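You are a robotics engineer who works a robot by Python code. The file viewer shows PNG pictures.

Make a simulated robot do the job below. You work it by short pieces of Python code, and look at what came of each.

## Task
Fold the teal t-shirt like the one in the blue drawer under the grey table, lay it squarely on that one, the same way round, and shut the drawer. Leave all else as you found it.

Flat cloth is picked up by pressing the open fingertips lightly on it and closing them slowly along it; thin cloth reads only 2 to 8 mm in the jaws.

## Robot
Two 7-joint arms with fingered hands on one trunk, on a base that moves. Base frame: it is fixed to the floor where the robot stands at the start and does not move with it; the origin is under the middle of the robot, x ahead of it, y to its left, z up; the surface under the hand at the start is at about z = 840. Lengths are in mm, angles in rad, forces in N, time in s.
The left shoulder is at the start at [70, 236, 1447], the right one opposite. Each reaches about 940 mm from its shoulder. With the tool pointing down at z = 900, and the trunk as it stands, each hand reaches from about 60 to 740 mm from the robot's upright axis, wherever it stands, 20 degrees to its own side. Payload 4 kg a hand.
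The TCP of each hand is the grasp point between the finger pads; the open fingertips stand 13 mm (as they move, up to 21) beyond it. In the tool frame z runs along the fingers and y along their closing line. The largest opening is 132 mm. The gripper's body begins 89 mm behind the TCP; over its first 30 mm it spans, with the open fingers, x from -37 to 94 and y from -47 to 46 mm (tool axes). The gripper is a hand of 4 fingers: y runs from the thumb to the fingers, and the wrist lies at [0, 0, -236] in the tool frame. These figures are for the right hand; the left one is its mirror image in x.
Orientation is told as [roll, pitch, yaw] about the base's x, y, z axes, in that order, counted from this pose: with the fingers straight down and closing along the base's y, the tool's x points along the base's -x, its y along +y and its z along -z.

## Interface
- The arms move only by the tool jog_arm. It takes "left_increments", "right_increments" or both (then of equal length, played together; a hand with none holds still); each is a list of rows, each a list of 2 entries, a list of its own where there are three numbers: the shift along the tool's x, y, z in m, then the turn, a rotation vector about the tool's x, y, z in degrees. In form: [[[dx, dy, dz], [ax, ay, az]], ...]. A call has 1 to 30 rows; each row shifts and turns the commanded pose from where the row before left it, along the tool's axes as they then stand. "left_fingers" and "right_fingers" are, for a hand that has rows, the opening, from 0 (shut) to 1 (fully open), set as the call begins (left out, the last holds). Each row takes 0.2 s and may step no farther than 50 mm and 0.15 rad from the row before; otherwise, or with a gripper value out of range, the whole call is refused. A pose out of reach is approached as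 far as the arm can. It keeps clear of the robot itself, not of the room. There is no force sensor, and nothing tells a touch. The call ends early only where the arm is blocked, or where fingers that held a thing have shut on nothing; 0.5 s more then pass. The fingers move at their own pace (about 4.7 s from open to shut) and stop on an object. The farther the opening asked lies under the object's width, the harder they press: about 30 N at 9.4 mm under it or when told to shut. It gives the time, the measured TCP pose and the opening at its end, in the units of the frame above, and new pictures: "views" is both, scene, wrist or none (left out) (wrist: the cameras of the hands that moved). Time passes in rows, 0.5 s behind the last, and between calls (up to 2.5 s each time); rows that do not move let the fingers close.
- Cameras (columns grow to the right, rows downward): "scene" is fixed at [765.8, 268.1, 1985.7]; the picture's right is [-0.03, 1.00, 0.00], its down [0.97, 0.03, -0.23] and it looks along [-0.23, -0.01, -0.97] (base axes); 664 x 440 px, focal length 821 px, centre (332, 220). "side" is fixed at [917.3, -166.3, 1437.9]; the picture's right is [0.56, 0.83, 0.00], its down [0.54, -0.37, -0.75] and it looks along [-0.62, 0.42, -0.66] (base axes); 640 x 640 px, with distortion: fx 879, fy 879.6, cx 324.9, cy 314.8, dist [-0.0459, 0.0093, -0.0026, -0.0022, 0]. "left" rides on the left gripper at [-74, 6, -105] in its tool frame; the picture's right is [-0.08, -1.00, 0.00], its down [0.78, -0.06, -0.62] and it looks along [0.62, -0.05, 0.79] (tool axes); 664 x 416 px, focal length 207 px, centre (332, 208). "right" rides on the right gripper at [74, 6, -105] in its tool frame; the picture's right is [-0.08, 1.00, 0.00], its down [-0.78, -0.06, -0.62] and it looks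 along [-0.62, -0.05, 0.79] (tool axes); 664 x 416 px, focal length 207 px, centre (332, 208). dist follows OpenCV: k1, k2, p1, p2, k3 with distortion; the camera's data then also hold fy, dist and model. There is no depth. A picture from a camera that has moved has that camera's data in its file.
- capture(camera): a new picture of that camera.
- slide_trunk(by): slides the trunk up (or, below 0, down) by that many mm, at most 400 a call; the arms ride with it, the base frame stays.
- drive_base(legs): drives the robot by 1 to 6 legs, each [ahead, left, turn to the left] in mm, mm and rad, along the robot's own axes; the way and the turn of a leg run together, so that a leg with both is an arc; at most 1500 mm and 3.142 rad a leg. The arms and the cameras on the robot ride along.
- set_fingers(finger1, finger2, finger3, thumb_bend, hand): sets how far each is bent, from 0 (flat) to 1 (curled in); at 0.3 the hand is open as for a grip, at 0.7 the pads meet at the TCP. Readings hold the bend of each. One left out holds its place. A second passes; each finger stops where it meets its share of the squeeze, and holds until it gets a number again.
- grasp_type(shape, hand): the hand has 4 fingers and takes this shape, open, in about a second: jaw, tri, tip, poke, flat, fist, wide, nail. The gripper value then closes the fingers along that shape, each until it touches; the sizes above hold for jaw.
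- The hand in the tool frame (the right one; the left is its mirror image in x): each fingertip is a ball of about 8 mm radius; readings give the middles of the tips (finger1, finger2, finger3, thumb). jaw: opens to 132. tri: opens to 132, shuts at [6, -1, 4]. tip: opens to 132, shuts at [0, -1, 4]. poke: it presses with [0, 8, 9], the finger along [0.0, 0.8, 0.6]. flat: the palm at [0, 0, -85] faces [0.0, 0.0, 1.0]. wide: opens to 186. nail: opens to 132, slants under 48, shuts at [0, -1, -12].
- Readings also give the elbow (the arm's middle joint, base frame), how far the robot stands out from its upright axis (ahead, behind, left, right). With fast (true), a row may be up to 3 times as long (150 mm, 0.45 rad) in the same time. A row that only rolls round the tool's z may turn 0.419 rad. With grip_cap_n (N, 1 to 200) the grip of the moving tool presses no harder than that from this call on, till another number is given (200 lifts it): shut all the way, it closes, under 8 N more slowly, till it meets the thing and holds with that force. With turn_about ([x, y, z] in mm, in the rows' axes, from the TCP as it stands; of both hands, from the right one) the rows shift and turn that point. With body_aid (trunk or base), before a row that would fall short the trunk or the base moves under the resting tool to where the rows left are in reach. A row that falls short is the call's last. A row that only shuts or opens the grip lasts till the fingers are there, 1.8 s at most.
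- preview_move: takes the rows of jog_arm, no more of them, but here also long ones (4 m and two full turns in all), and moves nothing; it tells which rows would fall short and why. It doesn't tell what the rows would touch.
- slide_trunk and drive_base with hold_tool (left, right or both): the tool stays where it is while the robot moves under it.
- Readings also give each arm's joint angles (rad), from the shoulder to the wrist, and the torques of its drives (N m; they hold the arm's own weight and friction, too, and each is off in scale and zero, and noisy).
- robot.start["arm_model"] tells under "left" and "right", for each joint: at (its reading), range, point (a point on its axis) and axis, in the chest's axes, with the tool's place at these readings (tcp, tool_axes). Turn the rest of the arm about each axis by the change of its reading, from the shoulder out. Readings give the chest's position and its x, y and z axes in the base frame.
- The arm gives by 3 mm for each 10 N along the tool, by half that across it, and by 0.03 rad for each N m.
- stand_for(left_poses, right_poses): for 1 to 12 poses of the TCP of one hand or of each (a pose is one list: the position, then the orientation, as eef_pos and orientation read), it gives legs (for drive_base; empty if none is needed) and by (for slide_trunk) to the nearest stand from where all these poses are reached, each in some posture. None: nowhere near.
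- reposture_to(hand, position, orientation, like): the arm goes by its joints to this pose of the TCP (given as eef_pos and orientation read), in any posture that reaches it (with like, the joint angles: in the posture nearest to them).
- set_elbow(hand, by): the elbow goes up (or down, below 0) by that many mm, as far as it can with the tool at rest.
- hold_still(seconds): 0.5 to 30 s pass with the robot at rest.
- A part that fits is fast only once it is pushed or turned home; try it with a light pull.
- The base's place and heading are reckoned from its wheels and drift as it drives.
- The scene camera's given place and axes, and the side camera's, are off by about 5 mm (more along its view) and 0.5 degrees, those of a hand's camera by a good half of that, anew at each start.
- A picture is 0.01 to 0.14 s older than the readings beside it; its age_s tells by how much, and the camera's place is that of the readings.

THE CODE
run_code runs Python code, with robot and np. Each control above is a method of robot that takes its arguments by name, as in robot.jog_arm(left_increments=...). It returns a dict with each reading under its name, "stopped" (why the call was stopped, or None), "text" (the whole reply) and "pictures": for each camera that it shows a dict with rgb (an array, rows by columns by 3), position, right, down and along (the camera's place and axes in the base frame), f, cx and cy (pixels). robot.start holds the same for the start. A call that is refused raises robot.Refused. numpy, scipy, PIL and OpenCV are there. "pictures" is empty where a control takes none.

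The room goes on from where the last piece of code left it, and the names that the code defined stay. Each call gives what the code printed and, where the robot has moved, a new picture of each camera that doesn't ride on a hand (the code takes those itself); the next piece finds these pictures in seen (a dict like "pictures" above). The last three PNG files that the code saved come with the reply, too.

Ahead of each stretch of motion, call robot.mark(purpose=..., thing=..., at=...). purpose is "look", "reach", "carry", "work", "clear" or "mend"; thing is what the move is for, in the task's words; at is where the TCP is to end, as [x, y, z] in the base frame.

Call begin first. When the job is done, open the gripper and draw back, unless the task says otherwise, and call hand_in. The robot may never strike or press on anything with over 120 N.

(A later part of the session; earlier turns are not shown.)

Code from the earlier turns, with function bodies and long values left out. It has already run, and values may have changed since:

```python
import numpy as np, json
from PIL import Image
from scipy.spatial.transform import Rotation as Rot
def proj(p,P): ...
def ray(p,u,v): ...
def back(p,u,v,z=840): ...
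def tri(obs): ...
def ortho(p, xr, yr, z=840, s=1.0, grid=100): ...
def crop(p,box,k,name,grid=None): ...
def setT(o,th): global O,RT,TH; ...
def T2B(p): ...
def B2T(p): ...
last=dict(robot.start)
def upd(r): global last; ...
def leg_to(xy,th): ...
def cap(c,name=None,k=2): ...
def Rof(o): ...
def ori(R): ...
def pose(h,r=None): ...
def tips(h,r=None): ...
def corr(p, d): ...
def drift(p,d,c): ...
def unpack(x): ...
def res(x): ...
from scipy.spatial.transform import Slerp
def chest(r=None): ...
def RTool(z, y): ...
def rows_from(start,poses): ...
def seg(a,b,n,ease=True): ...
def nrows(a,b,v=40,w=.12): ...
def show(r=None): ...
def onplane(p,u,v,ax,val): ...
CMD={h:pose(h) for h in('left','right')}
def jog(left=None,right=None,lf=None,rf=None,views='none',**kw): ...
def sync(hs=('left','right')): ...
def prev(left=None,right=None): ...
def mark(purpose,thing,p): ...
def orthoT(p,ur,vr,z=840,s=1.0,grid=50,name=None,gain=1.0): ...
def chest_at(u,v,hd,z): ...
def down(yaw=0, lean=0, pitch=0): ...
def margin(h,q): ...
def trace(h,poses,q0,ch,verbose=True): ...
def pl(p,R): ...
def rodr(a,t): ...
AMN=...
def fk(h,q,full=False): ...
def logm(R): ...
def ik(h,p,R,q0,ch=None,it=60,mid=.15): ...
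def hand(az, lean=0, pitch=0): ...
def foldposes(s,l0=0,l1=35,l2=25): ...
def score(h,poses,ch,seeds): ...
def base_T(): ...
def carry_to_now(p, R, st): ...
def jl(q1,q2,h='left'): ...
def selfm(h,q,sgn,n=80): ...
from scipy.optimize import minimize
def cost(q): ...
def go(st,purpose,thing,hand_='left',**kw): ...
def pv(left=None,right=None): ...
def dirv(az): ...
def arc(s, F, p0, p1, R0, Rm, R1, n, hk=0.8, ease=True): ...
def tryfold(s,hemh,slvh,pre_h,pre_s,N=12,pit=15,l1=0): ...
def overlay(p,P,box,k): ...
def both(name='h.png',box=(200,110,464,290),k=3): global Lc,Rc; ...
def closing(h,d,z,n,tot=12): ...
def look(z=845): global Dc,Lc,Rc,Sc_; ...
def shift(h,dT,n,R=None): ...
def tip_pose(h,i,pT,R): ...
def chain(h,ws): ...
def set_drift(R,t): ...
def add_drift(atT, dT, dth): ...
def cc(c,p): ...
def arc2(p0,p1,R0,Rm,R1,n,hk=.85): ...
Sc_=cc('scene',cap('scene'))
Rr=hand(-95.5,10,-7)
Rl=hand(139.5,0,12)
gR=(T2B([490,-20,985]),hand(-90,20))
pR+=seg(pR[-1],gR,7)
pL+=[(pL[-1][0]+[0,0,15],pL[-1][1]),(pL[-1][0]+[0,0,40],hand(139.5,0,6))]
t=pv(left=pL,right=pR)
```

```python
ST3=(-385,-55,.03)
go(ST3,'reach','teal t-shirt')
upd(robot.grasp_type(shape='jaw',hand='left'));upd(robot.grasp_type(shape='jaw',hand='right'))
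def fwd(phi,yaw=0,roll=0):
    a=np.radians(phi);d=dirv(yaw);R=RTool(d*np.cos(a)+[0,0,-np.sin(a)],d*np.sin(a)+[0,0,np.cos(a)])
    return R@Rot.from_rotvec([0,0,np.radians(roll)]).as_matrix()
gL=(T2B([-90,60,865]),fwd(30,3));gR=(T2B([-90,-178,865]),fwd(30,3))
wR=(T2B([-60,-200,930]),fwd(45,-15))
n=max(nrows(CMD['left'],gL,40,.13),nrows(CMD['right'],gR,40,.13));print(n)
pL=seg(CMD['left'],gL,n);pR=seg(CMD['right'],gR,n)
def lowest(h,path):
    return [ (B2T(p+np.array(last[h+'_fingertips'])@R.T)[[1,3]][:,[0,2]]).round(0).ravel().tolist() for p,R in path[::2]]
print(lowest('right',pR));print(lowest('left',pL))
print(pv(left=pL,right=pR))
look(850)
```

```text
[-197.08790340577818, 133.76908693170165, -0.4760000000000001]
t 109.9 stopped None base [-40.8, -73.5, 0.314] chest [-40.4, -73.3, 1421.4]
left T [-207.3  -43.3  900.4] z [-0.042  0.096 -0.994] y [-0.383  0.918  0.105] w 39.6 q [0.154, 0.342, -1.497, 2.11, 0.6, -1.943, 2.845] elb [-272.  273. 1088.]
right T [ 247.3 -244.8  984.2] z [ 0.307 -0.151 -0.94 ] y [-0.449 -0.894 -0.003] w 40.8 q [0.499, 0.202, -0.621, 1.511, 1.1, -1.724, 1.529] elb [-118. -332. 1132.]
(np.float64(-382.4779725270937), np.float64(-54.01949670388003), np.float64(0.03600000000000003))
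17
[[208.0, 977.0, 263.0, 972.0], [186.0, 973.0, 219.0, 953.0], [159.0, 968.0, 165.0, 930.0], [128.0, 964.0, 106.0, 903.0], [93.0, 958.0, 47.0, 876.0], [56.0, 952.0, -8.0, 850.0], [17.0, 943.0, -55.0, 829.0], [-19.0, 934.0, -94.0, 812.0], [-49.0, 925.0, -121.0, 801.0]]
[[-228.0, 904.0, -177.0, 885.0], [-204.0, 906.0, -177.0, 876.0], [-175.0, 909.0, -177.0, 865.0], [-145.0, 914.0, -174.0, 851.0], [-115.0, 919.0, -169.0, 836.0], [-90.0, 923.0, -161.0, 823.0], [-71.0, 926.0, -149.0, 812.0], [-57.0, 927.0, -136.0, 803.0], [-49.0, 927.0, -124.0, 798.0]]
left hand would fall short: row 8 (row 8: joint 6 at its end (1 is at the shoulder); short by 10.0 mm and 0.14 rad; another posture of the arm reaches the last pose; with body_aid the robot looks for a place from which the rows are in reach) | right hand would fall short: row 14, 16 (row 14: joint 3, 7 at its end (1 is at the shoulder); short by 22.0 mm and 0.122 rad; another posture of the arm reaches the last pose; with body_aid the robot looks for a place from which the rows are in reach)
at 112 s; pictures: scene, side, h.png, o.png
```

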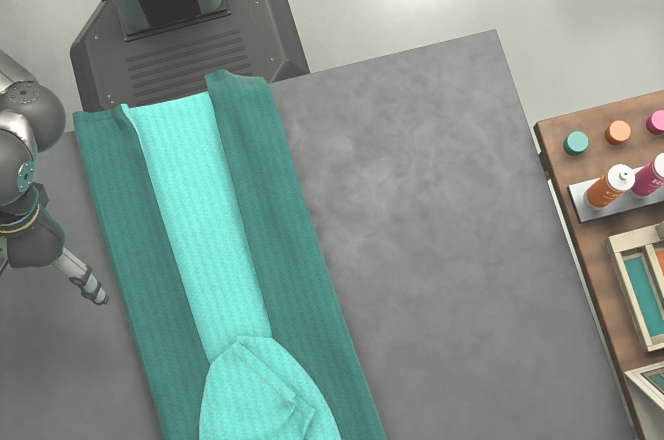

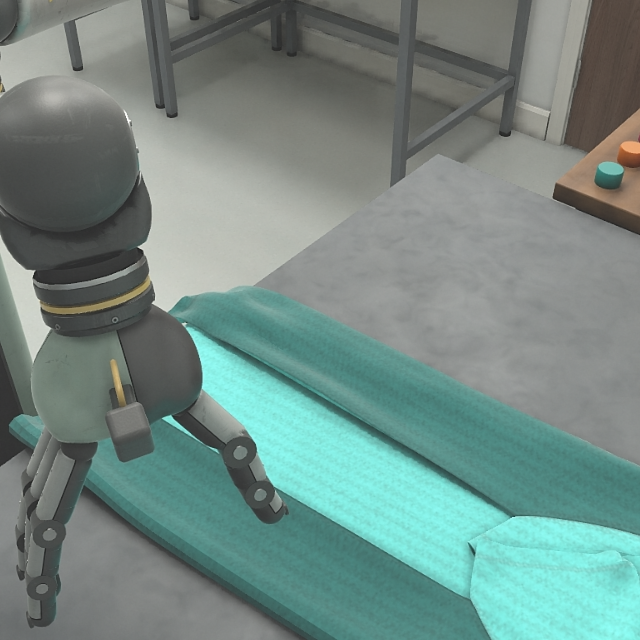

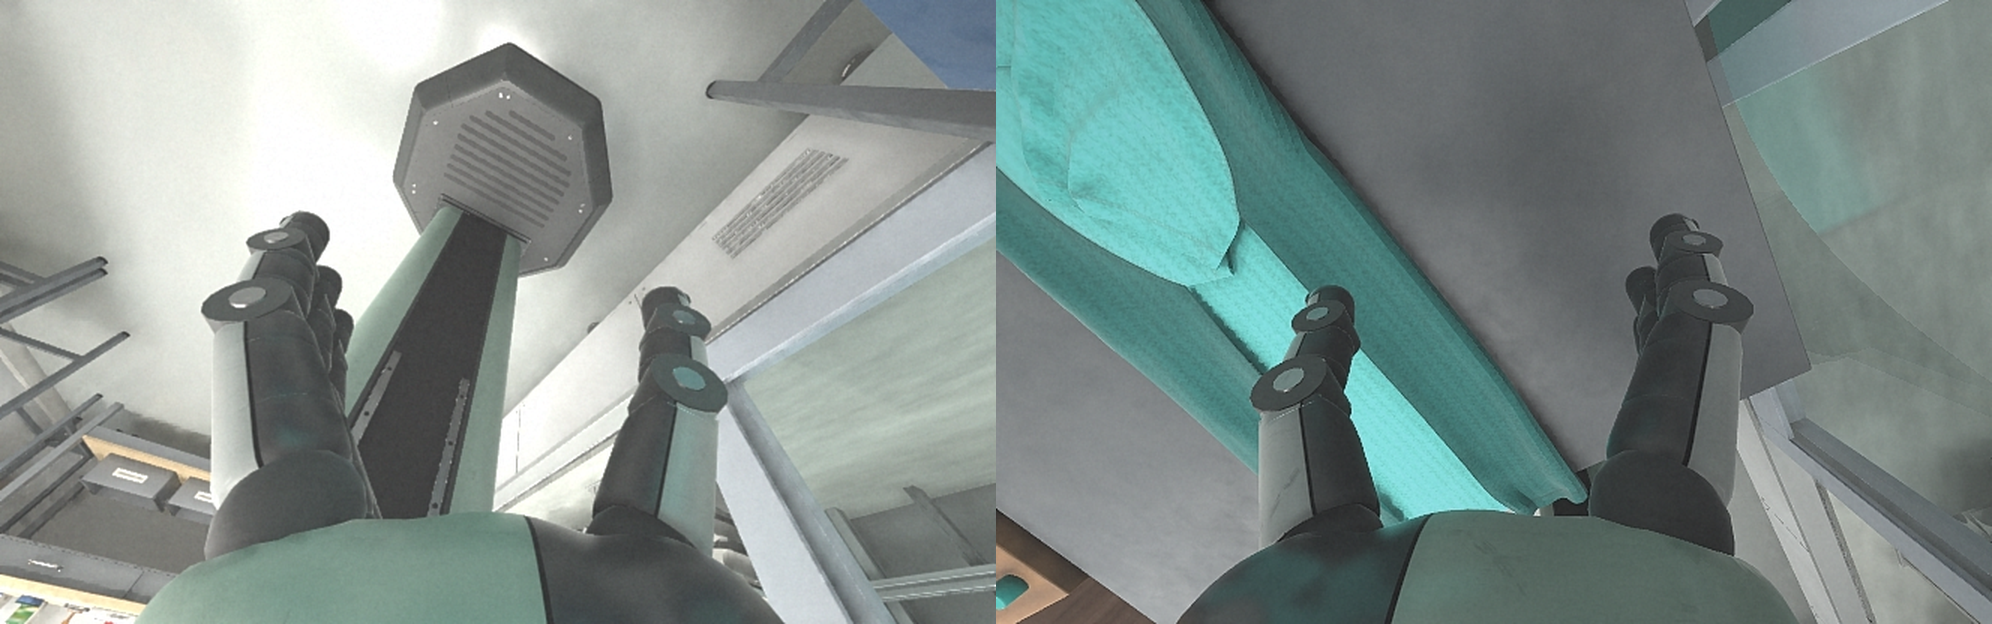

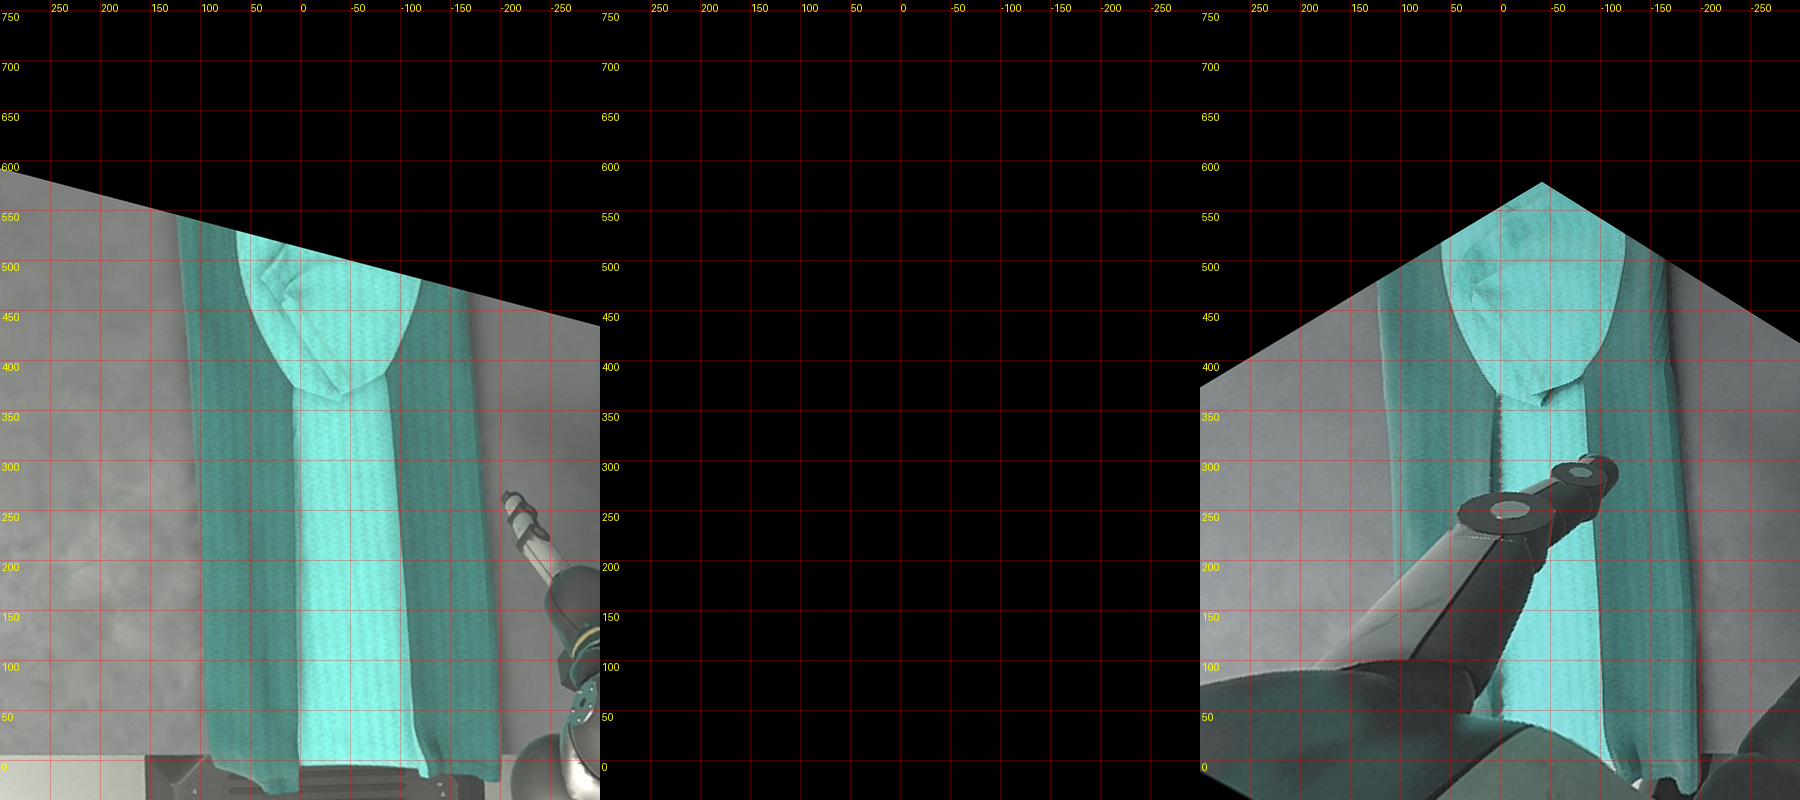

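```python
def bez(a,mids,b,n,Rs=None):
    P=[a[0]]+[T2B(m) for m in mids]+[b[0]];Rs=[a[1]]+(Rs or [])+[b[1]]
    ang=np.r_[0,np.cumsum([np.linalg.norm(logm(Rs[i].T@Rs[i+1]))+1e-6 for i in range(len(Rs)-1)])];sl=Slerp(ang/ang[-1],Rot.from_matrix(Rs))
    def B(t):
        Q=np.array(P)
        while len(Q)>1:Q=Q[:-1]*(1-t)+Q[1:]*t
        return Q[0]
    ts=np.linspace(0,1,200);pts=np.array([B(t) for t in ts]);L=np.r_[0,np.cumsum(np.linalg.norm(np.diff(pts,axis=0),axis=1))]+ts*1e-6
    out=[]
    for k in range(1,n+1):
        s=k/n;s=.7*s+.3*(3*s*s-2*s**3)
        out.append((B(np.interp(s*L[-1],L,ts)),sl(min(s,1)).as_matrix()))
    return out
def steps(h,path):
    r=np.array(rows_from(CMD[h],path));return (np.linalg.norm(r[:,0],axis=1).max()*1000).round(1),np.radians(np.linalg.norm(r[:,1],axis=1).max()).round(3)
for ph in(30,40):
  gL=(T2B([-85,60,865]),fwd(ph,3));gR=(T2B([-85,-178,865]),fwd(ph,3))
  for nm,Rs in(('direct',None),('via',[fwd(65,-20)]),('via2',[fwd(55,0,0)])):
    pR=bez(CMD['right'],[[-90,-230,990]],gR,22,Rs);print(ph,nm,steps('right',pR),pv(right=pR))
  for nm,Rs in(('direct',None),('via',[fwd(75,20)]),('via2',[hand(60,-15)])):
    pL=bez(CMD['left'],[[-130,0,870]],gL,22,Rs);print(ph,nm,steps('left',pL),pv(left=pL))
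trace('right',[gR],[0,.2,-.5,1.8,.3,-.8,0],chest());trace('left',[gL],[0,.2,-.5,1.8,.3,-.8,0],chest());
```

```text
30 direct (np.float64(20.6), np.float64(0.109)) right hand would fall short: row 17, 20 (row 17: joint 3, 7 at its end (1 is at the shoulder); short by 19.0 mm and 0.105 rad; another posture of the arm reaches the last pose; with body_aid the robot looks for a place from which the rows are in reach)
30 via (np.float64(20.6), np.float64(0.126)) right hand would fall short: row 21, 22 (row 21: joint 3, 7 at its end (1 is at the shoulder); short by 8.0 mm and 0.052 rad; another posture of the arm reaches the last pose; with body_aid the robot looks for a place from which the rows are in reach)
30 via2 (np.float64(20.6), np.float64(0.128)) right hand would fall short: row 21, 22 (row 21: joint 3, 7 at its end (1 is at the shoulder); short by 15.0 mm and 0.087 rad; another posture of the arm reaches the last pose; with body_aid the robot looks for a place from which the rows are in reach)
30 direct (np.float64(8.6), np.float64(0.108)) every row is in reach
30 via (np.float64(8.6), np.float64(0.128)) every row is in reach
30 via2 (np.float64(8.6), np.float64(0.12)) every row is in reach
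40 direct (np.float64(20.6), np.float64(0.108)) right hand would fall short: row 22 (row 22: joint 3, 7 at its end (1 is at the shoulder); short by 14.0 mm and 0.07 rad; another posture of the arm reaches the last pose; with body_aid the robot looks for a place from which the rows are in reach)
40 via (np.float64(20.6), np.float64(0.119)) right hand would fall short: row 22 (row 22: joint 3, 7 at its end (1 is at the shoulder); short by 5.0 mm and 0.035 rad; another posture of the arm reaches the last pose; with body_aid the robot looks for a place from which the rows are in reach)
40 via2 (np.float64(20.6), np.float64(0.119)) right hand would fall short: row 22 (row 22: joint 3, 7 at its end (1 is at the shoulder); short by 7.0 mm and 0.035 rad; another posture of the arm reaches the last pose; with body_aid the robot looks for a place from which the rows are in reach)
40 direct (np.float64(8.6), np.float64(0.105)) every row is in reach
40 via (np.float64(8.6), np.float64(0.12)) every row is in reach
40 via2 (np.float64(8.6), np.float64(0.115)) every row is in reach
   right [ -85. -178.  865.] [-0.53  0.5  -0.97  2.01  0.98 -0.4   0.13] err 0.0 0.0 m 0.48 elb [-448. -436. 1138.]
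   left [-85.  60. 865.] [-0.55  0.36 -0.94  1.97  0.98 -0.38  0.04] err 0.0 0.0 m 0.48 elb [-484.  275. 1127.]
at 112 s; pictures: scene, side
```

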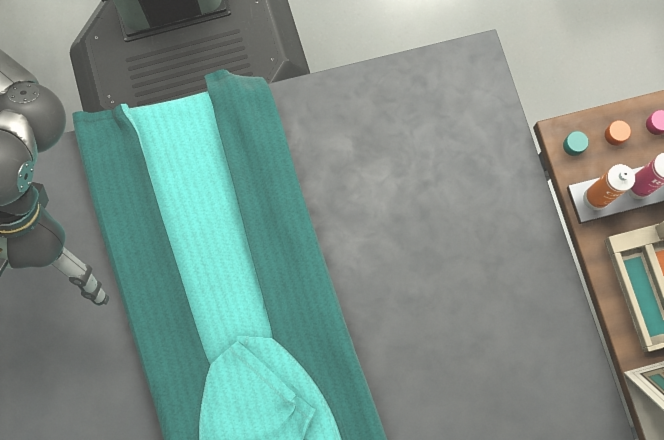

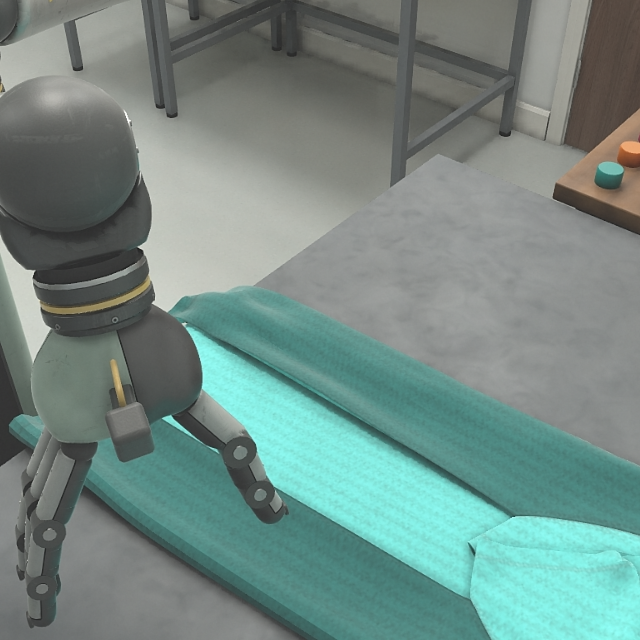

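```python
gL=(T2B([-85,60,865]),fwd(30,3));gR=(T2B([-85,-178,865]),fwd(30,3))
cands={}
for nm,mids,Rs in [('a',[[60,-260,930],[-110,-230,950]],None),('b',[[60,-260,930],[-110,-230,950]],[hand(-90,45)]),('c',[[150,-260,960],[-130,-260,950]],[hand(-80,50)]),('d',[[-90,-300,960]],[hand(-90,55)])]:
    pR=bez(CMD['right'],mids,gR,22,Rs);cands[nm]=pR;print(nm,steps('right',pR),pv(right=pR))
    print([ (B2T(p+R@np.array([0,-55,4]))[[0,2]]).round(0).tolist() for p,R in pR[6::2]])
```

```text
a (np.float64(20.6), np.float64(0.109)) right hand would fall short: row 15, 16, 18 (row 15: joint 3, 7 at its end (1 is at the shoulder); short by 11.0 mm and 0.052 rad; another posture of the arm reaches the last pose; with body_aid the robot looks for a place from which the rows are in reach)
[[136.0, 938.0], [89.0, 925.0], [41.0, 913.0], [-4.0, 901.0], [-47.0, 888.0], [-83.0, 873.0], [-107.0, 852.0], [-112.0, 827.0]]
b (np.float64(20.6), np.float64(0.118)) every row is in reach
[[136.0, 954.0], [89.0, 938.0], [42.0, 922.0], [-4.0, 907.0], [-46.0, 891.0], [-83.0, 874.0], [-107.0, 852.0], [-112.0, 827.0]]
c (np.float64(21.1), np.float64(0.122)) every row is in reach
[[129.0, 963.0], [81.0, 951.0], [33.0, 933.0], [-12.0, 914.0], [-54.0, 895.0], [-89.0, 874.0], [-112.0, 849.0], [-113.0, 825.0]]
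d (np.float64(21.1), np.float64(0.123)) every row is in reach
[[135.0, 970.0], [88.0, 956.0], [39.0, 937.0], [-7.0, 916.0], [-49.0, 893.0], [-82.0, 869.0], [-102.0, 845.0], [-109.0, 824.0]]
at 112 s; pictures: scene, side
```

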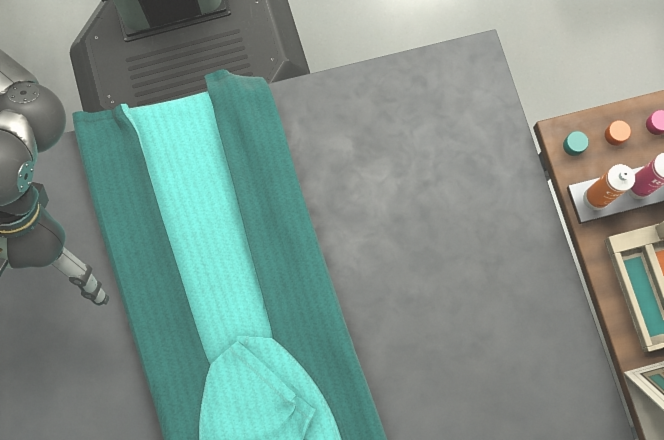

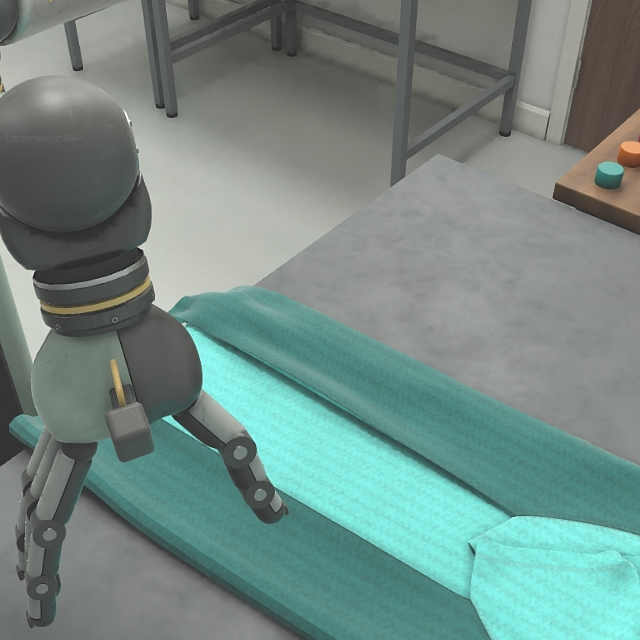

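```python
pR=cands['c'];pL=bez(CMD['left'],[[-130,0,870]],gL,22,None)
t=pv(left=pL,right=pR);print(t)
if 'every row' in t:
    mark('reach','teal t-shirt',gR[0])
    jog(left=pL,right=pR,lf=.45,rf=.45);show()
    Lc=cc('left',cap('left','left.png'));Rc=cc('right',cap('right','right.png'));Sc_=cc('scene',cap('scene'));Dc=cc('side',cap('side'))
```

```text
every row is in reach
left err(T) [0.5 0.3 0.6] rot [ 0.002 -0.005 -0.003]
right err(T) [0.6 0.6 0.7] rot [-0.004  0.001 -0.002]
t 117.6 stopped None base [-40.7, -73.4, 0.314] chest [-41.8, -73.3, 1420.6]
left T [-84.5  60.3 865.6] z [ 0.867  0.044 -0.496] y [0.495 0.023 0.868] w 59.2 q [0.923, 0.141, -2.564, 1.899, -0.464, -1.977, 3.014] elb [ -64.  225. 1191.]
right T [ -84.4 -177.4  865.7] z [ 0.864  0.042 -0.501] y [0.5   0.029 0.865] w 59.2 q [-0.752, 0.307, -0.679, 1.922, 0.716, -0.042, 0.07] elb [-516. -380. 1158.]
at 118 s; pictures: scene, side, left.png, right.png
```

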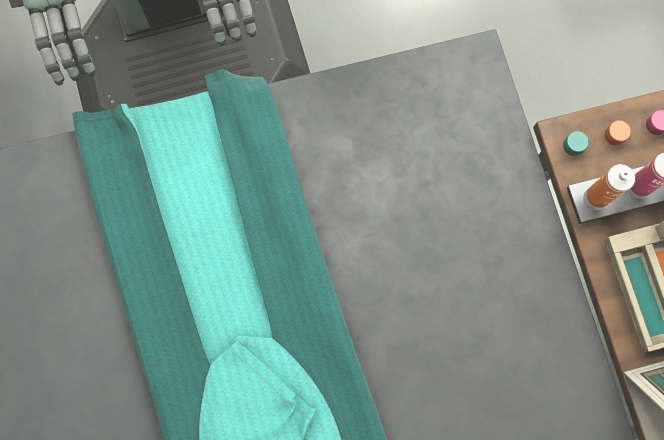

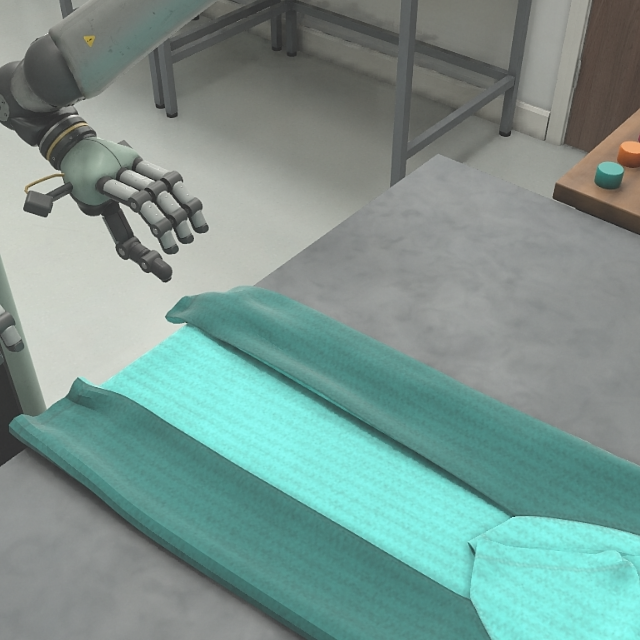

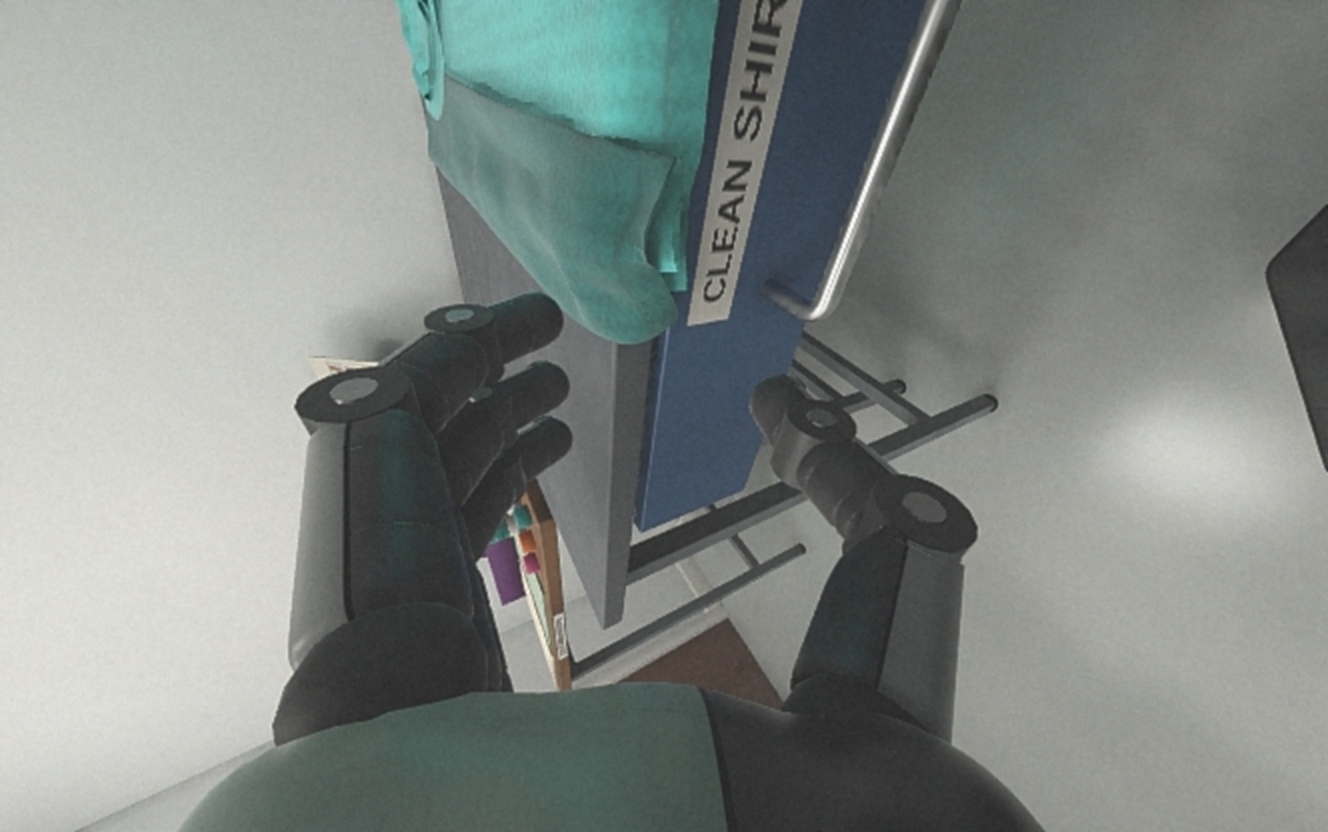

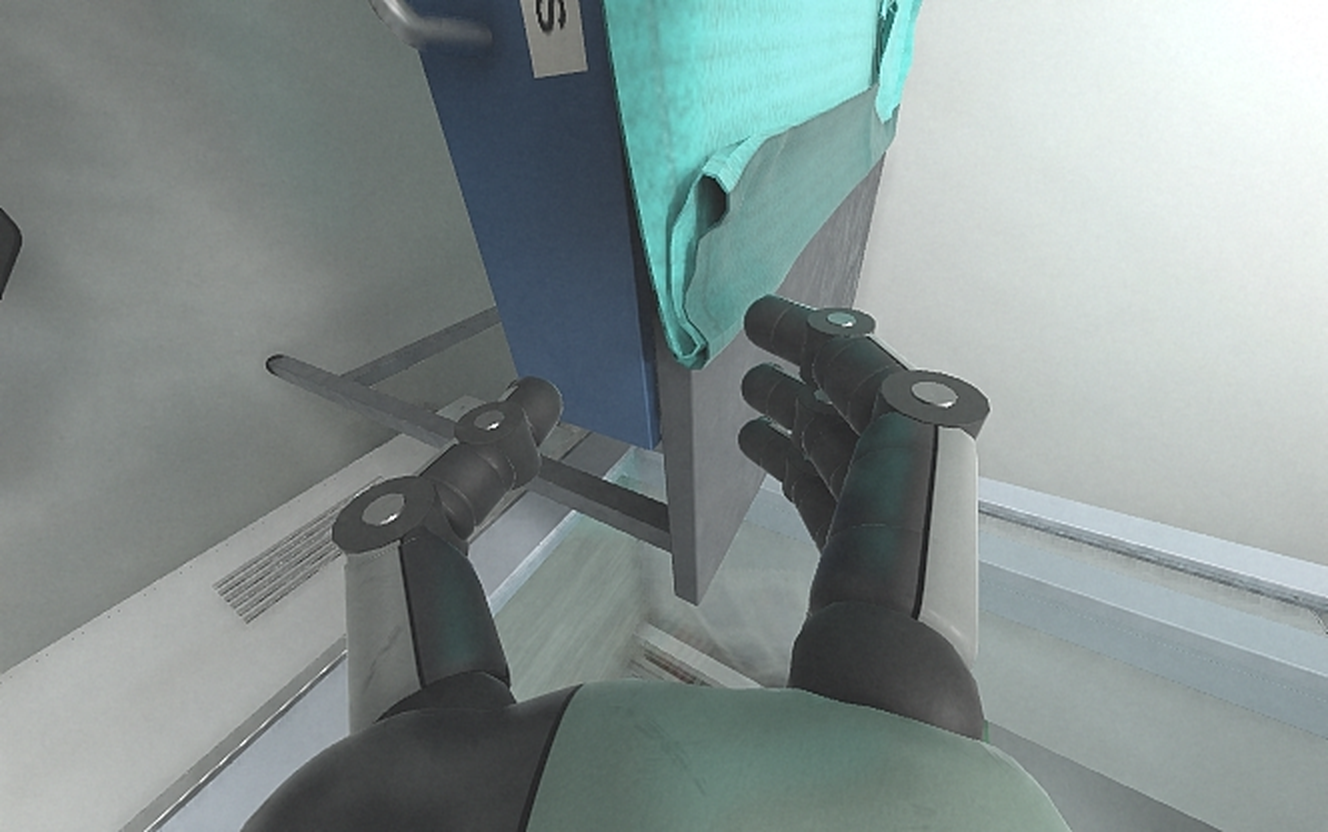

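```python
qc=np.array(last['left_joint angles']);ch=chest()
for sg in(-1,1):
    print(sg)
    for o in selfm('left',qc,sg,70)[::4]:
        print(o[0].round(2),B2T(ch[0]+ch[1]@fk('left',o[0],True)[2][3]).round(0),round(o[2],2))
qn,e,er=ik('left',*pose('left'),[-.55,.36,-.94,1.97,.98,-.38,.04]);print(qn,jl(qc,qn)[:2]);print(jl(qc,qn)[2][::2].round(0))
```

```text
-1
[ 0.91  0.16 -2.53  1.9  -0.53 -1.98  3.04] [ -70.  228. 1188.] -0.04
[ 0.83  0.23 -2.4   1.88 -0.77 -2.01  3.16] [ -89.  248. 1174.] -0.16
[ 0.74  0.29 -2.27  1.85 -1.01 -2.06  3.27] [-113.  264. 1157.] -0.27
[ 0.63  0.34 -2.11  1.82 -1.24 -2.13  3.36] [-142.  278. 1141.] -0.36
[ 0.51  0.38 -1.94  1.78 -1.45 -2.21  3.43] [-175.  288. 1125.] -0.43
[ 0.38  0.4  -1.76  1.74 -1.64 -2.31  3.48] [-212.  294. 1111.] -0.48
[ 0.23  0.41 -1.56  1.71 -1.81 -2.42  3.5 ] [-252.  294. 1099.] -0.5
[ 0.09  0.39 -1.36  1.67 -1.97 -2.54  3.5 ] [-292.  287. 1091.] -0.53
[-0.05  0.35 -1.16  1.64 -2.12 -2.66  3.47] [-331.  274. 1085.] -0.65
[-0.17  0.28 -0.96  1.6  -2.27 -2.78  3.42] [-368.  253. 1082.] -0.8
[-0.28  0.19 -0.76  1.57 -2.42 -2.91  3.34] [-400.  225. 1083.] -0.95
[-0.37  0.08 -0.57  1.54 -2.57 -3.02  3.25] [-425.  190. 1087.] -1.11
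[-0.43 -0.04 -0.39  1.51 -2.74 -3.11  3.13] [-442.  152. 1094.] -1.27
[-0.47 -0.18 -0.22  1.49 -2.91 -3.17  2.99] [-449.  111. 1103.] -1.44
[-0.49 -0.31 -0.04  1.48 -3.08 -3.21  2.84] [-448.   70. 1114.] -1.61
[-0.48 -0.45  0.14  1.48 -3.25 -3.2   2.69] [-438.   32. 1127.] -1.78
[-0.45 -0.58  0.32  1.49 -3.42 -3.16  2.55] [-420.   -2. 1140.] -1.95
[-0.38 -0.69  0.53  1.51 -3.57 -3.1   2.43] [-396.  -30. 1153.] -2.1
1
[ 0.94  0.12 -2.59  1.9  -0.4  -1.97  2.98] [ -62.  218. 1195.] -0.03
[ 0.99  0.04 -2.71  1.91 -0.15 -1.96  2.86] [ -51.  194. 1207.] -0.15
[ 1.02 -0.04 -2.83  1.91  0.11 -1.96  2.73] [ -44.  168. 1215.] -0.26
[ 1.04 -0.13 -2.94  1.9   0.36 -1.97  2.61] [ -43.  140. 1221.] -0.38
[ 1.04 -0.23 -3.06  1.89  0.61 -1.99  2.48] [ -47.  111. 1224.] -0.49
[ 1.03 -0.33 -3.18  1.87  0.86 -2.03  2.37] [ -56.   80. 1224.] -0.61
[ 0.99 -0.44 -3.31  1.84  1.1  -2.08  2.26] [ -72.   48. 1223.] -0.74
[ 0.94 -0.55 -3.46  1.8   1.33 -2.16  2.17] [ -93.   17. 1220.] -0.89
[ 0.87 -0.66 -3.63  1.77  1.53 -2.25  2.11] [-120.  -12. 1217.] -1.07
[ 0.77 -0.76 -3.83  1.73  1.71 -2.35  2.08] [-150.  -36. 1213.] -1.26
[ 0.64 -0.84 -4.04  1.7   1.85 -2.45  2.07] [-182.  -55. 1209.] -1.48
[ 0.5  -0.89 -4.27  1.67  1.98 -2.55  2.08] [-213.  -67. 1204.] -1.71
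[ 0.35 -0.93 -4.51  1.64  2.09 -2.64  2.1 ] [-243.  -74. 1199.] -1.94
[ 0.19 -0.93 -4.75  1.62  2.2  -2.73  2.13] [-272.  -77. 1193.] -2.18
[ 0.03 -0.92 -4.99  1.59  2.3  -2.81  2.17] [-300.  -75. 1187.] -2.42
[-0.12 -0.88 -5.22  1.57  2.41 -2.9   2.22] [-329.  -69. 1179.] -2.66
[-0.25 -0.82 -5.46  1.55  2.53 -2.99  2.29] [-358.  -57. 1169.] -2.89
[-0.35 -0.73 -5.68  1.52  2.66 -3.07  2.39] [-387.  -39. 1158.] -3.11
[-0.561  0.345 -0.943  1.849  0.98  -0.124  0.123] (np.float64(349.2279097500322), np.float64(54.9884327424428))
[[ -87.   58.  867.]
 [-161.    6.  826.]
 [-228.  -62.  811.]
 [-272. -136.  819.]
 [-283. -201.  842.]
 [-260. -245.  868.]
 [-213. -256.  886.]
 [-156. -226.  889.]
 [-107. -158.  880.]
 [ -81.  -58.  868.]
 [ -84.   60.  866.]]
at 118 s; pictures: none, as the robot has not moved
```

```python
crop(Lc,(240,40,400,200),7,'a.png',10);crop(Rc,(300,50,440,210),7,'b.png',10)
W=Image.new('RGB',(1500,1000))
W.paste(crop(Sc_,(195,55,295,120),7,None,10),(0,0));W.paste(crop(Sc_,(60,85,160,150),7,None,10),(750,0))
W.paste(crop(Dc,(155,270,275,350),6,None,10),(0,500));W.paste(crop(Dc,(0,365,120,445),6,None,10),(750,500));W.save('c.png')
# table edge as seen by the hand cameras
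for p,pts in((Lc,[(308,180),(302,312),(324,180),(310.5,313)]),(Rc,[(347,190),(348,300),(332,190),(337,296)])):
    print([B2T(back(p,u,v,z)).round(1) for (u,v),z in zip(pts,(840,840,813,813))])
```

```text
[array([ -4.1,  99.1, 840. ]), array([  2.8, 435.2, 840. ]), array([  8.3, 112.9, 813. ]), array([ 13. , 492.1, 813. ])]
[array([   0.2, -220.1,  840. ]), array([  -2. , -437.9,  840. ]), array([  12.5, -233.6,  813. ]), array([   6.3, -459. ,  813. ])]
at 118 s; pictures: a.png, b.png, c.png
```

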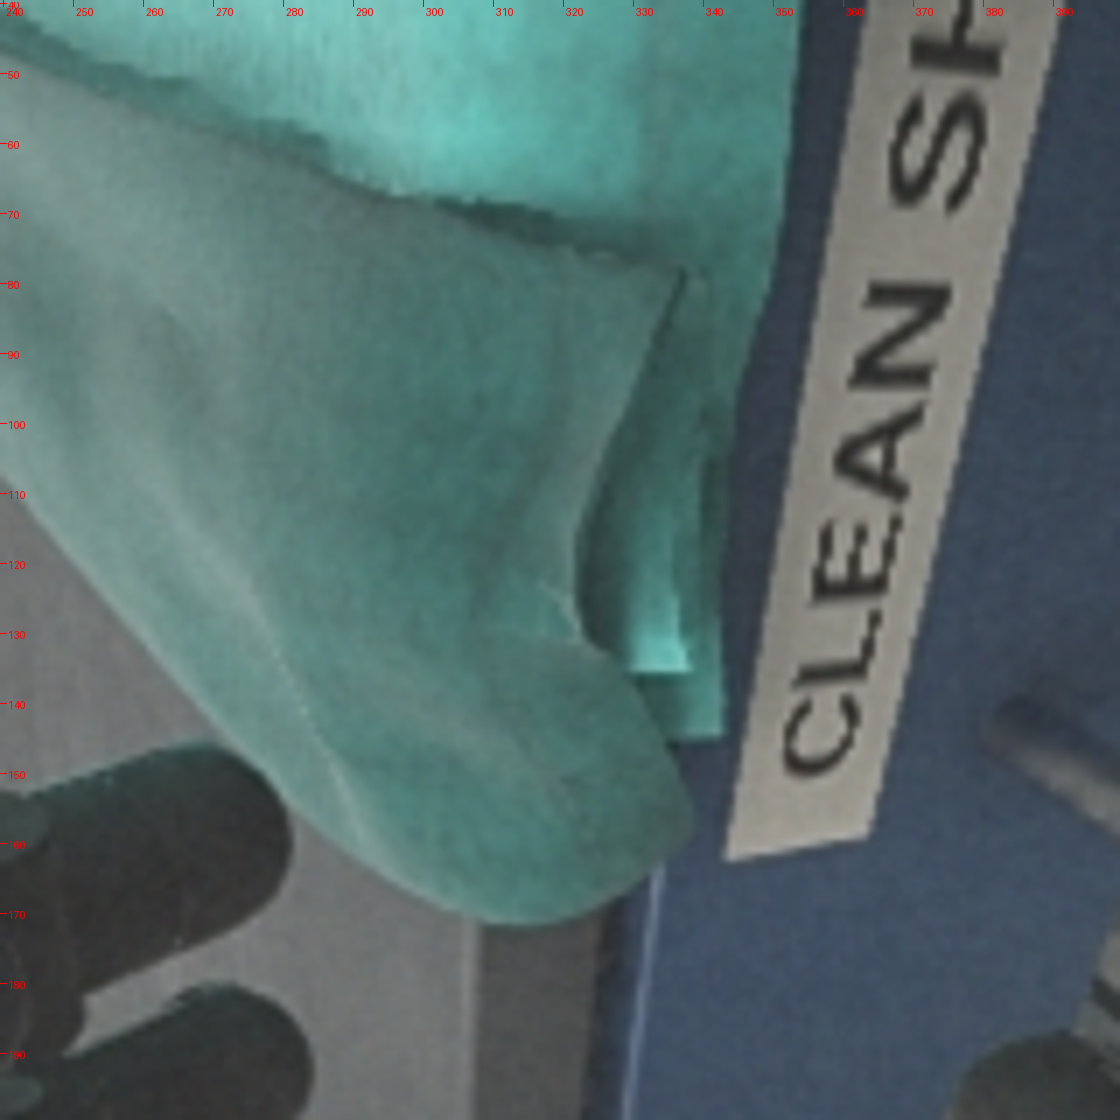

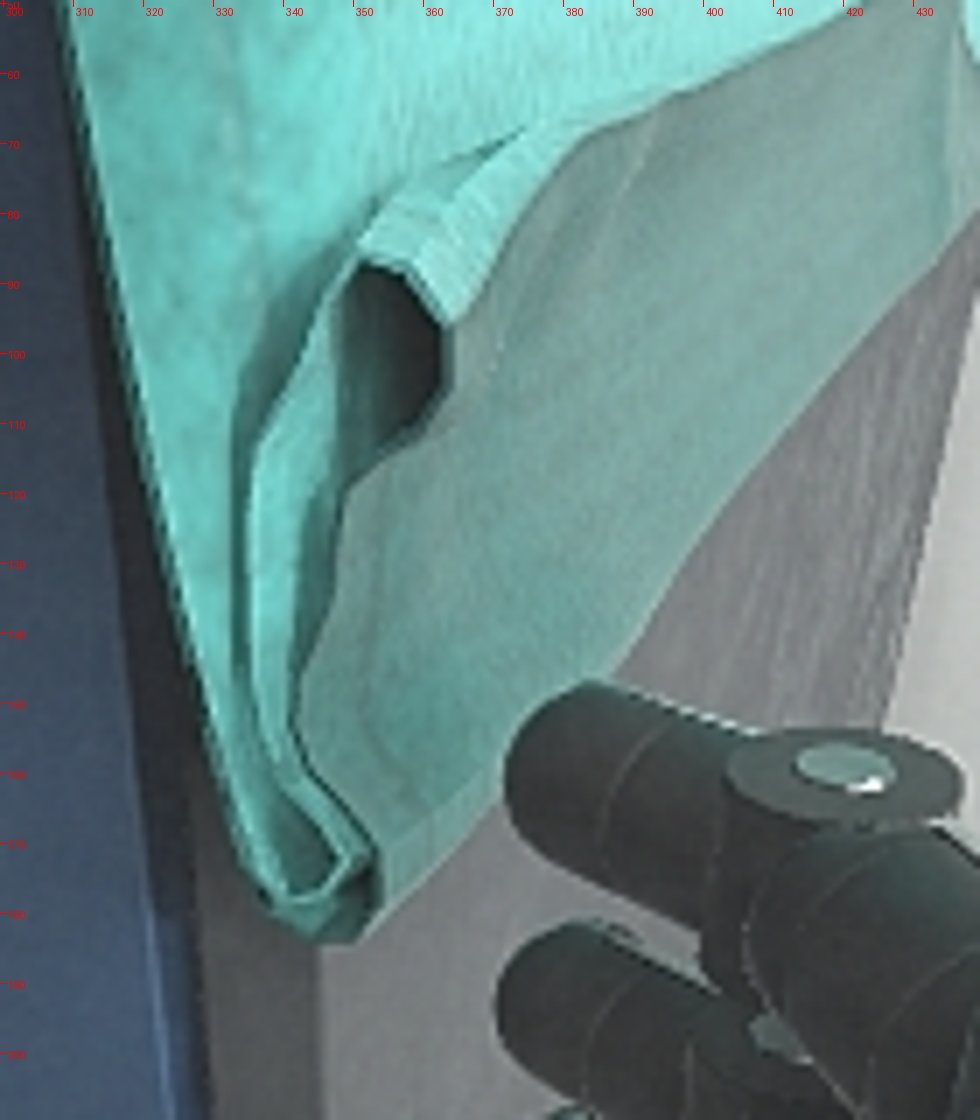

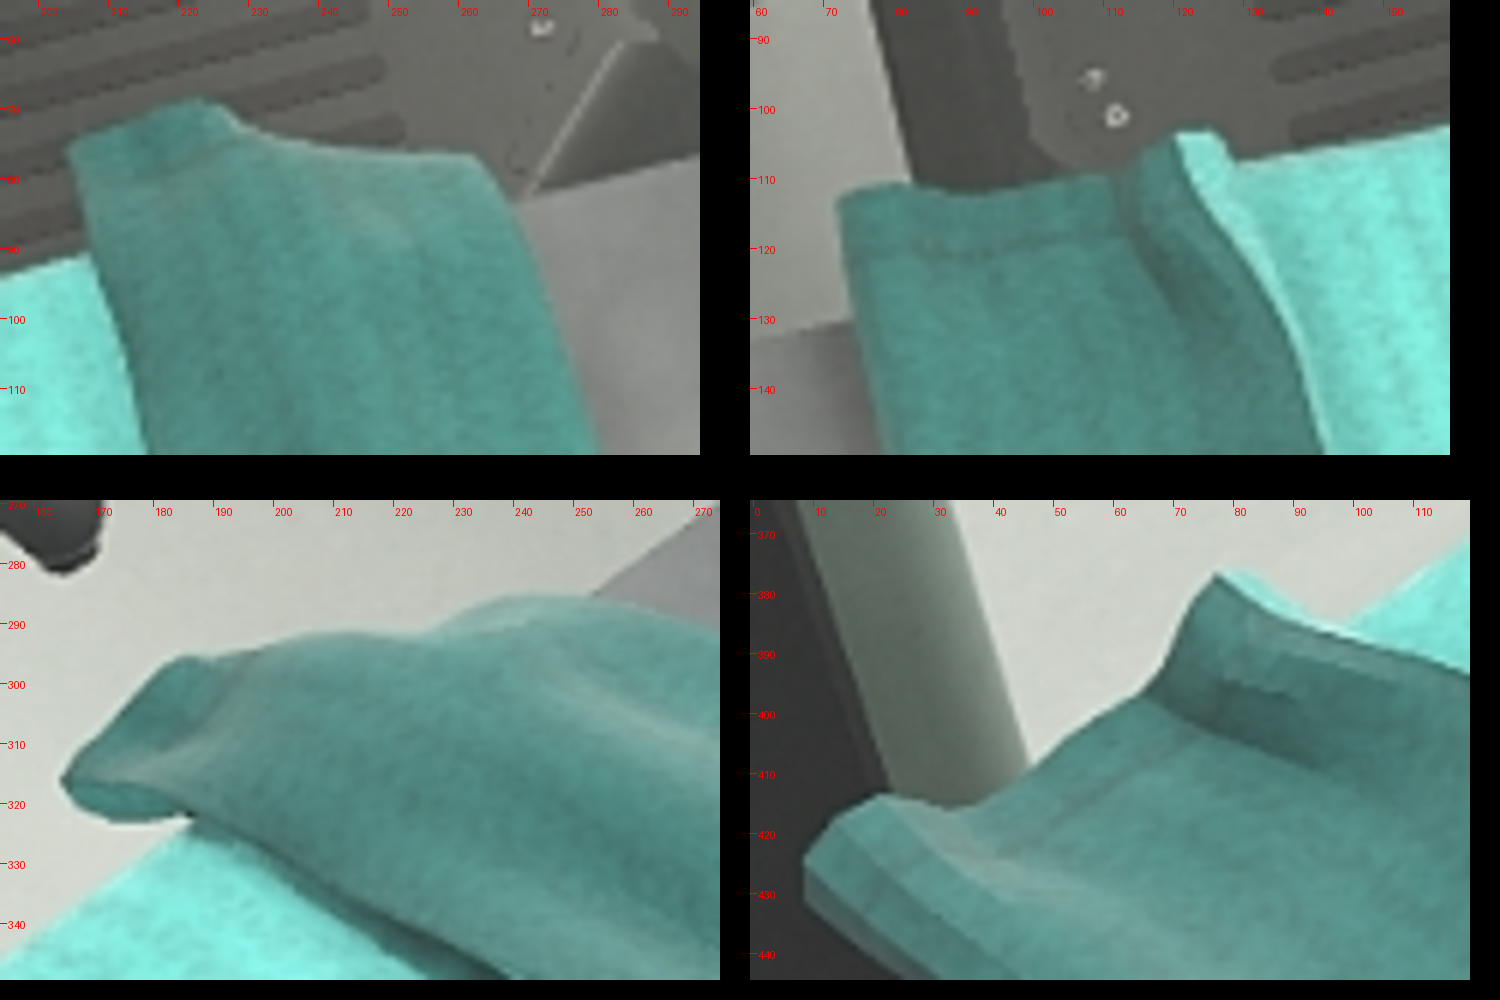

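```python
for nm,o in dict(Lflapcorner=[(Lc,337,78),(Sc_,204.5,75.5),(Dc,165,316)],Lbend=[(Lc,321.5,122),(Sc_,224,68.5),(Dc,186,295.5)],Rcorner=[(Rc,349,183),(Sc_,72,113),(Dc,8,427)],Rflap=[(Rc,363.5,96),(Sc_,120.5,103.5),(Dc,77,377)]).items():
    X,e=tri(o);print(nm,B2T(X).round(1),np.round(e,1))
for px in[(338,157),(342,145),(343,120),(348,85),(353,40)]:
    print(px,[onplane(Lc,*px,0,u).round(0) for u in(-10,-20,-30)])
for px in[(338,178),(330,160),(322,125)]:
    print(px,[onplane(Rc,*px,0,u).round(0) for u in(-10,-20,-30)])
print('drawer front',onplane(Lc,333.5,175,2,809),onplane(Rc,322,190,2,809))
```

```text
Lflapcorner [-36.7   1.1 837.5] [0.1 1.  1. ]
Lbend [-35.6  30.8 846.2] [2.1 2.1 0.8]
Rcorner [ -20.1 -199.5  852.3] [1.2 0.4 1.5]
Rflap [ -13.4 -126.1  861.8] [0.6 0.9 1.2]
(338, 157) [array([-10.,  75., 810.]), array([-20.,  69., 817.]), array([-30.,  63., 824.])]
(342, 145) [array([-10.,  62., 807.]), array([-20.,  57., 814.]), array([-30.,  52., 821.])]
(343, 120) [array([-10.,  38., 810.]), array([-20.,  34., 817.]), array([-30.,  31., 824.])]
(348, 85) [array([-10.,  10., 810.]), array([-20.,   8., 817.]), array([-30.,   6., 824.])]
(353, 40) [array([-10., -19., 811.]), array([-20., -19., 817.]), array([-30., -19., 824.])]
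(338, 178) [array([ -10., -201.,  835.]), array([ -20., -195.,  841.]), array([ -30., -189.,  846.])]
(330, 160) [array([ -10., -183.,  827.]), array([ -20., -178.,  833.]), array([ -30., -173.,  839.])]
(322, 125) [array([ -10., -150.,  821.]), array([ -20., -147.,  827.]), array([ -30., -144.,  834.])]
drawer front [ -4.51   99.419 809.   ] [  -3.341 -225.881  809.   ]
at 118 s; pictures: none, as the robot has not moved
```

```python
def jpath(q1,q2,n=11,h='left'):
    P=[];Z=[]
    for s in np.linspace(0,1,n):
        t,Rt,J,_=fk(h,q1+(q2-q1)*s,True);P.append(B2T(ch[0]+ch[1]@t));Z.append(J[5])
    return np.array(P),np.array(Z)
pg=T2B([-70,60,885]);qn,e,er=ik('left',pg,fwd(30,3),[-.55,.36,-.94,1.97,.98,-.38,.04]);print(qn,e)
p0=B2T(pose('left')[0])
def cost(qm):
    P1,W1=jpath(qc,qm);P2,W2=jpath(qm,qn);P=np.r_[P1,P2];W=np.r_[W1,W2]
    ln=np.linalg.norm(np.diff(P,axis=0),axis=1).sum()
    pen=np.minimum(np.maximum(0,P[:,0]+70),np.maximum(0,930-P[:,2]))
    return ln/100+(pen**2).sum()/100+(np.maximum(0,20-P[:,1])**2).sum()/400+(np.maximum(0,840-P[:,2])**2).sum()/400+(np.maximum(0,90-W[:,0])**2).sum()/400
rg=AMN['left']['rg'];res_=[]
for s0 in((qc+qn)/2,[.2,.5,-1.5,1.8,0,-1.5,1.5],[.2,.5,-1.5,1.8,1,-1.5,.5],[.2,.5,-1.5,1.8,-.5,-1.2,2]):
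    s=minimize(cost,s0,bounds=list(zip(rg[:,0]+.1,rg[:,1]-.1)),method='L-BFGS-B',options=dict(maxiter=50));res_.append((s.fun,s.x));print(round(s.fun,2),s.x.round(2))
qm=min(res_,key=lambda t:t[0])[1]
print(jpath(qc,qm)[0].round(0),jpath(qm,qn)[0].round(0));print(jl(qc,qm)[:2],jl(qm,qn)[:2]);print(RT.T@ch[1]@fk('left',qm)[1])
```

```text
[-0.555  0.346 -0.932  1.92   0.978 -0.178  0.069] 0.003318134323447814
29.05 [ 1.95  0.72  1.8   1.03  1.37 -1.91  1.43]
16.85 [ 1.17  0.71 -1.2   2.41  0.46 -1.87  1.49]
3.28 [ 0.27  0.48 -1.59  2.02  1.37 -1.91  0.5 ]
21.6 [ 2.18  0.68 -1.74  2.41  1.37 -1.91  1.98]
[[ -87.   58.  867.]
 [-108.   48.  863.]
 [-126.   38.  860.]
 [-141.   30.  858.]
 [-153.   24.  857.]
 [-162.   21.  856.]
 [-168.   20.  856.]
 [-172.   22.  856.]
 [-173.   28.  855.]
 [-173.   38.  854.]
 [-172.   52.  853.]] [[-172.   52.  853.]
 [-153.   40.  845.]
 [-135.   30.  840.]
 [-118.   24.  837.]
 [-102.   20.  838.]
 [ -89.   20.  841.]
 [ -78.   23.  846.]
 [ -70.   29.  853.]
 [ -66.   38.  862.]
 [ -66.   48.  873.]
 [ -70.   60.  885.]]
(np.float64(33.04138174140001), np.float64(0.0)) (np.float64(52.082910421229336), np.float64(15.391291343215812))
[[-0.323  0.944 -0.074]
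 [ 0.938  0.329  0.109]
 [ 0.127 -0.034 -0.991]]
at 118 s; pictures: none, as the robot has not moved
```

```python
def repost(h,q):
    c,C=chest();t,Rt=fk(h,q)
    r=upd(robot.reposture_to(hand=h,position=[float(v) for v in c+C@t],orientation=[float(v) for v in ori(C@Rt)],like=[float(v) for v in q]));sync([h]);return r
mark('mend','teal t-shirt',pg)
repost('left',qm);show()
q_now=np.array(last['left_joint angles']);qc=q_now
P,_=jpath(q_now,qn);print(P.round(0))
if np.abs(q_now-qm).max()<.3:
    repost('left',qn);show()
```

```text
t 120.9 stopped None base [-40.7, -73.4, 0.314] chest [-42.6, -73.8, 1421.6]
left T [-171.9   52.6  853.2] z [-0.075  0.11  -0.991] y [ 0.945  0.326 -0.035] w 59.2 q [0.175, 0.494, -1.482, 2.035, 1.203, -1.866, 0.567] elb [-269.  323. 1107.]
right T [ -84.9 -177.8  866. ] z [ 0.864  0.043 -0.501] y [0.5   0.027 0.865] w 59.2 q [-0.752, 0.309, -0.677, 1.918, 0.714, -0.042, 0.073] elb [-516. -380. 1159.]
[[-174.   51.  853.]
 [-155.   39.  844.]
 [-137.   29.  838.]
 [-120.   23.  836.]
 [-105.   19.  836.]
 [ -91.   20.  839.]
 [ -80.   23.  844.]
 [ -72.   29.  851.]
 [ -68.   38.  861.]
 [ -67.   48.  872.]
 [ -70.   60.  885.]]
t 124.3 stopped None base [-40.7, -73.5, 0.314] chest [-43.5, -73.9, 1421.0]
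left T [-71.   59.7 886.7] z [ 0.865  0.045 -0.5  ] y [0.499 0.03  0.866] w 59.6 q [-0.55, 0.353, -0.951, 1.923, 0.997, -0.176, 0.07] elb [-486.  274. 1126.]
right T [ -85.7 -178.   865.9] z [ 0.864  0.043 -0.501] y [0.5   0.027 0.865] w 59.2 q [-0.754, 0.309, -0.677, 1.922, 0.714, -0.042, 0.072] elb [-517. -381. 1159.]
at 124 s; pictures: scene, side
```

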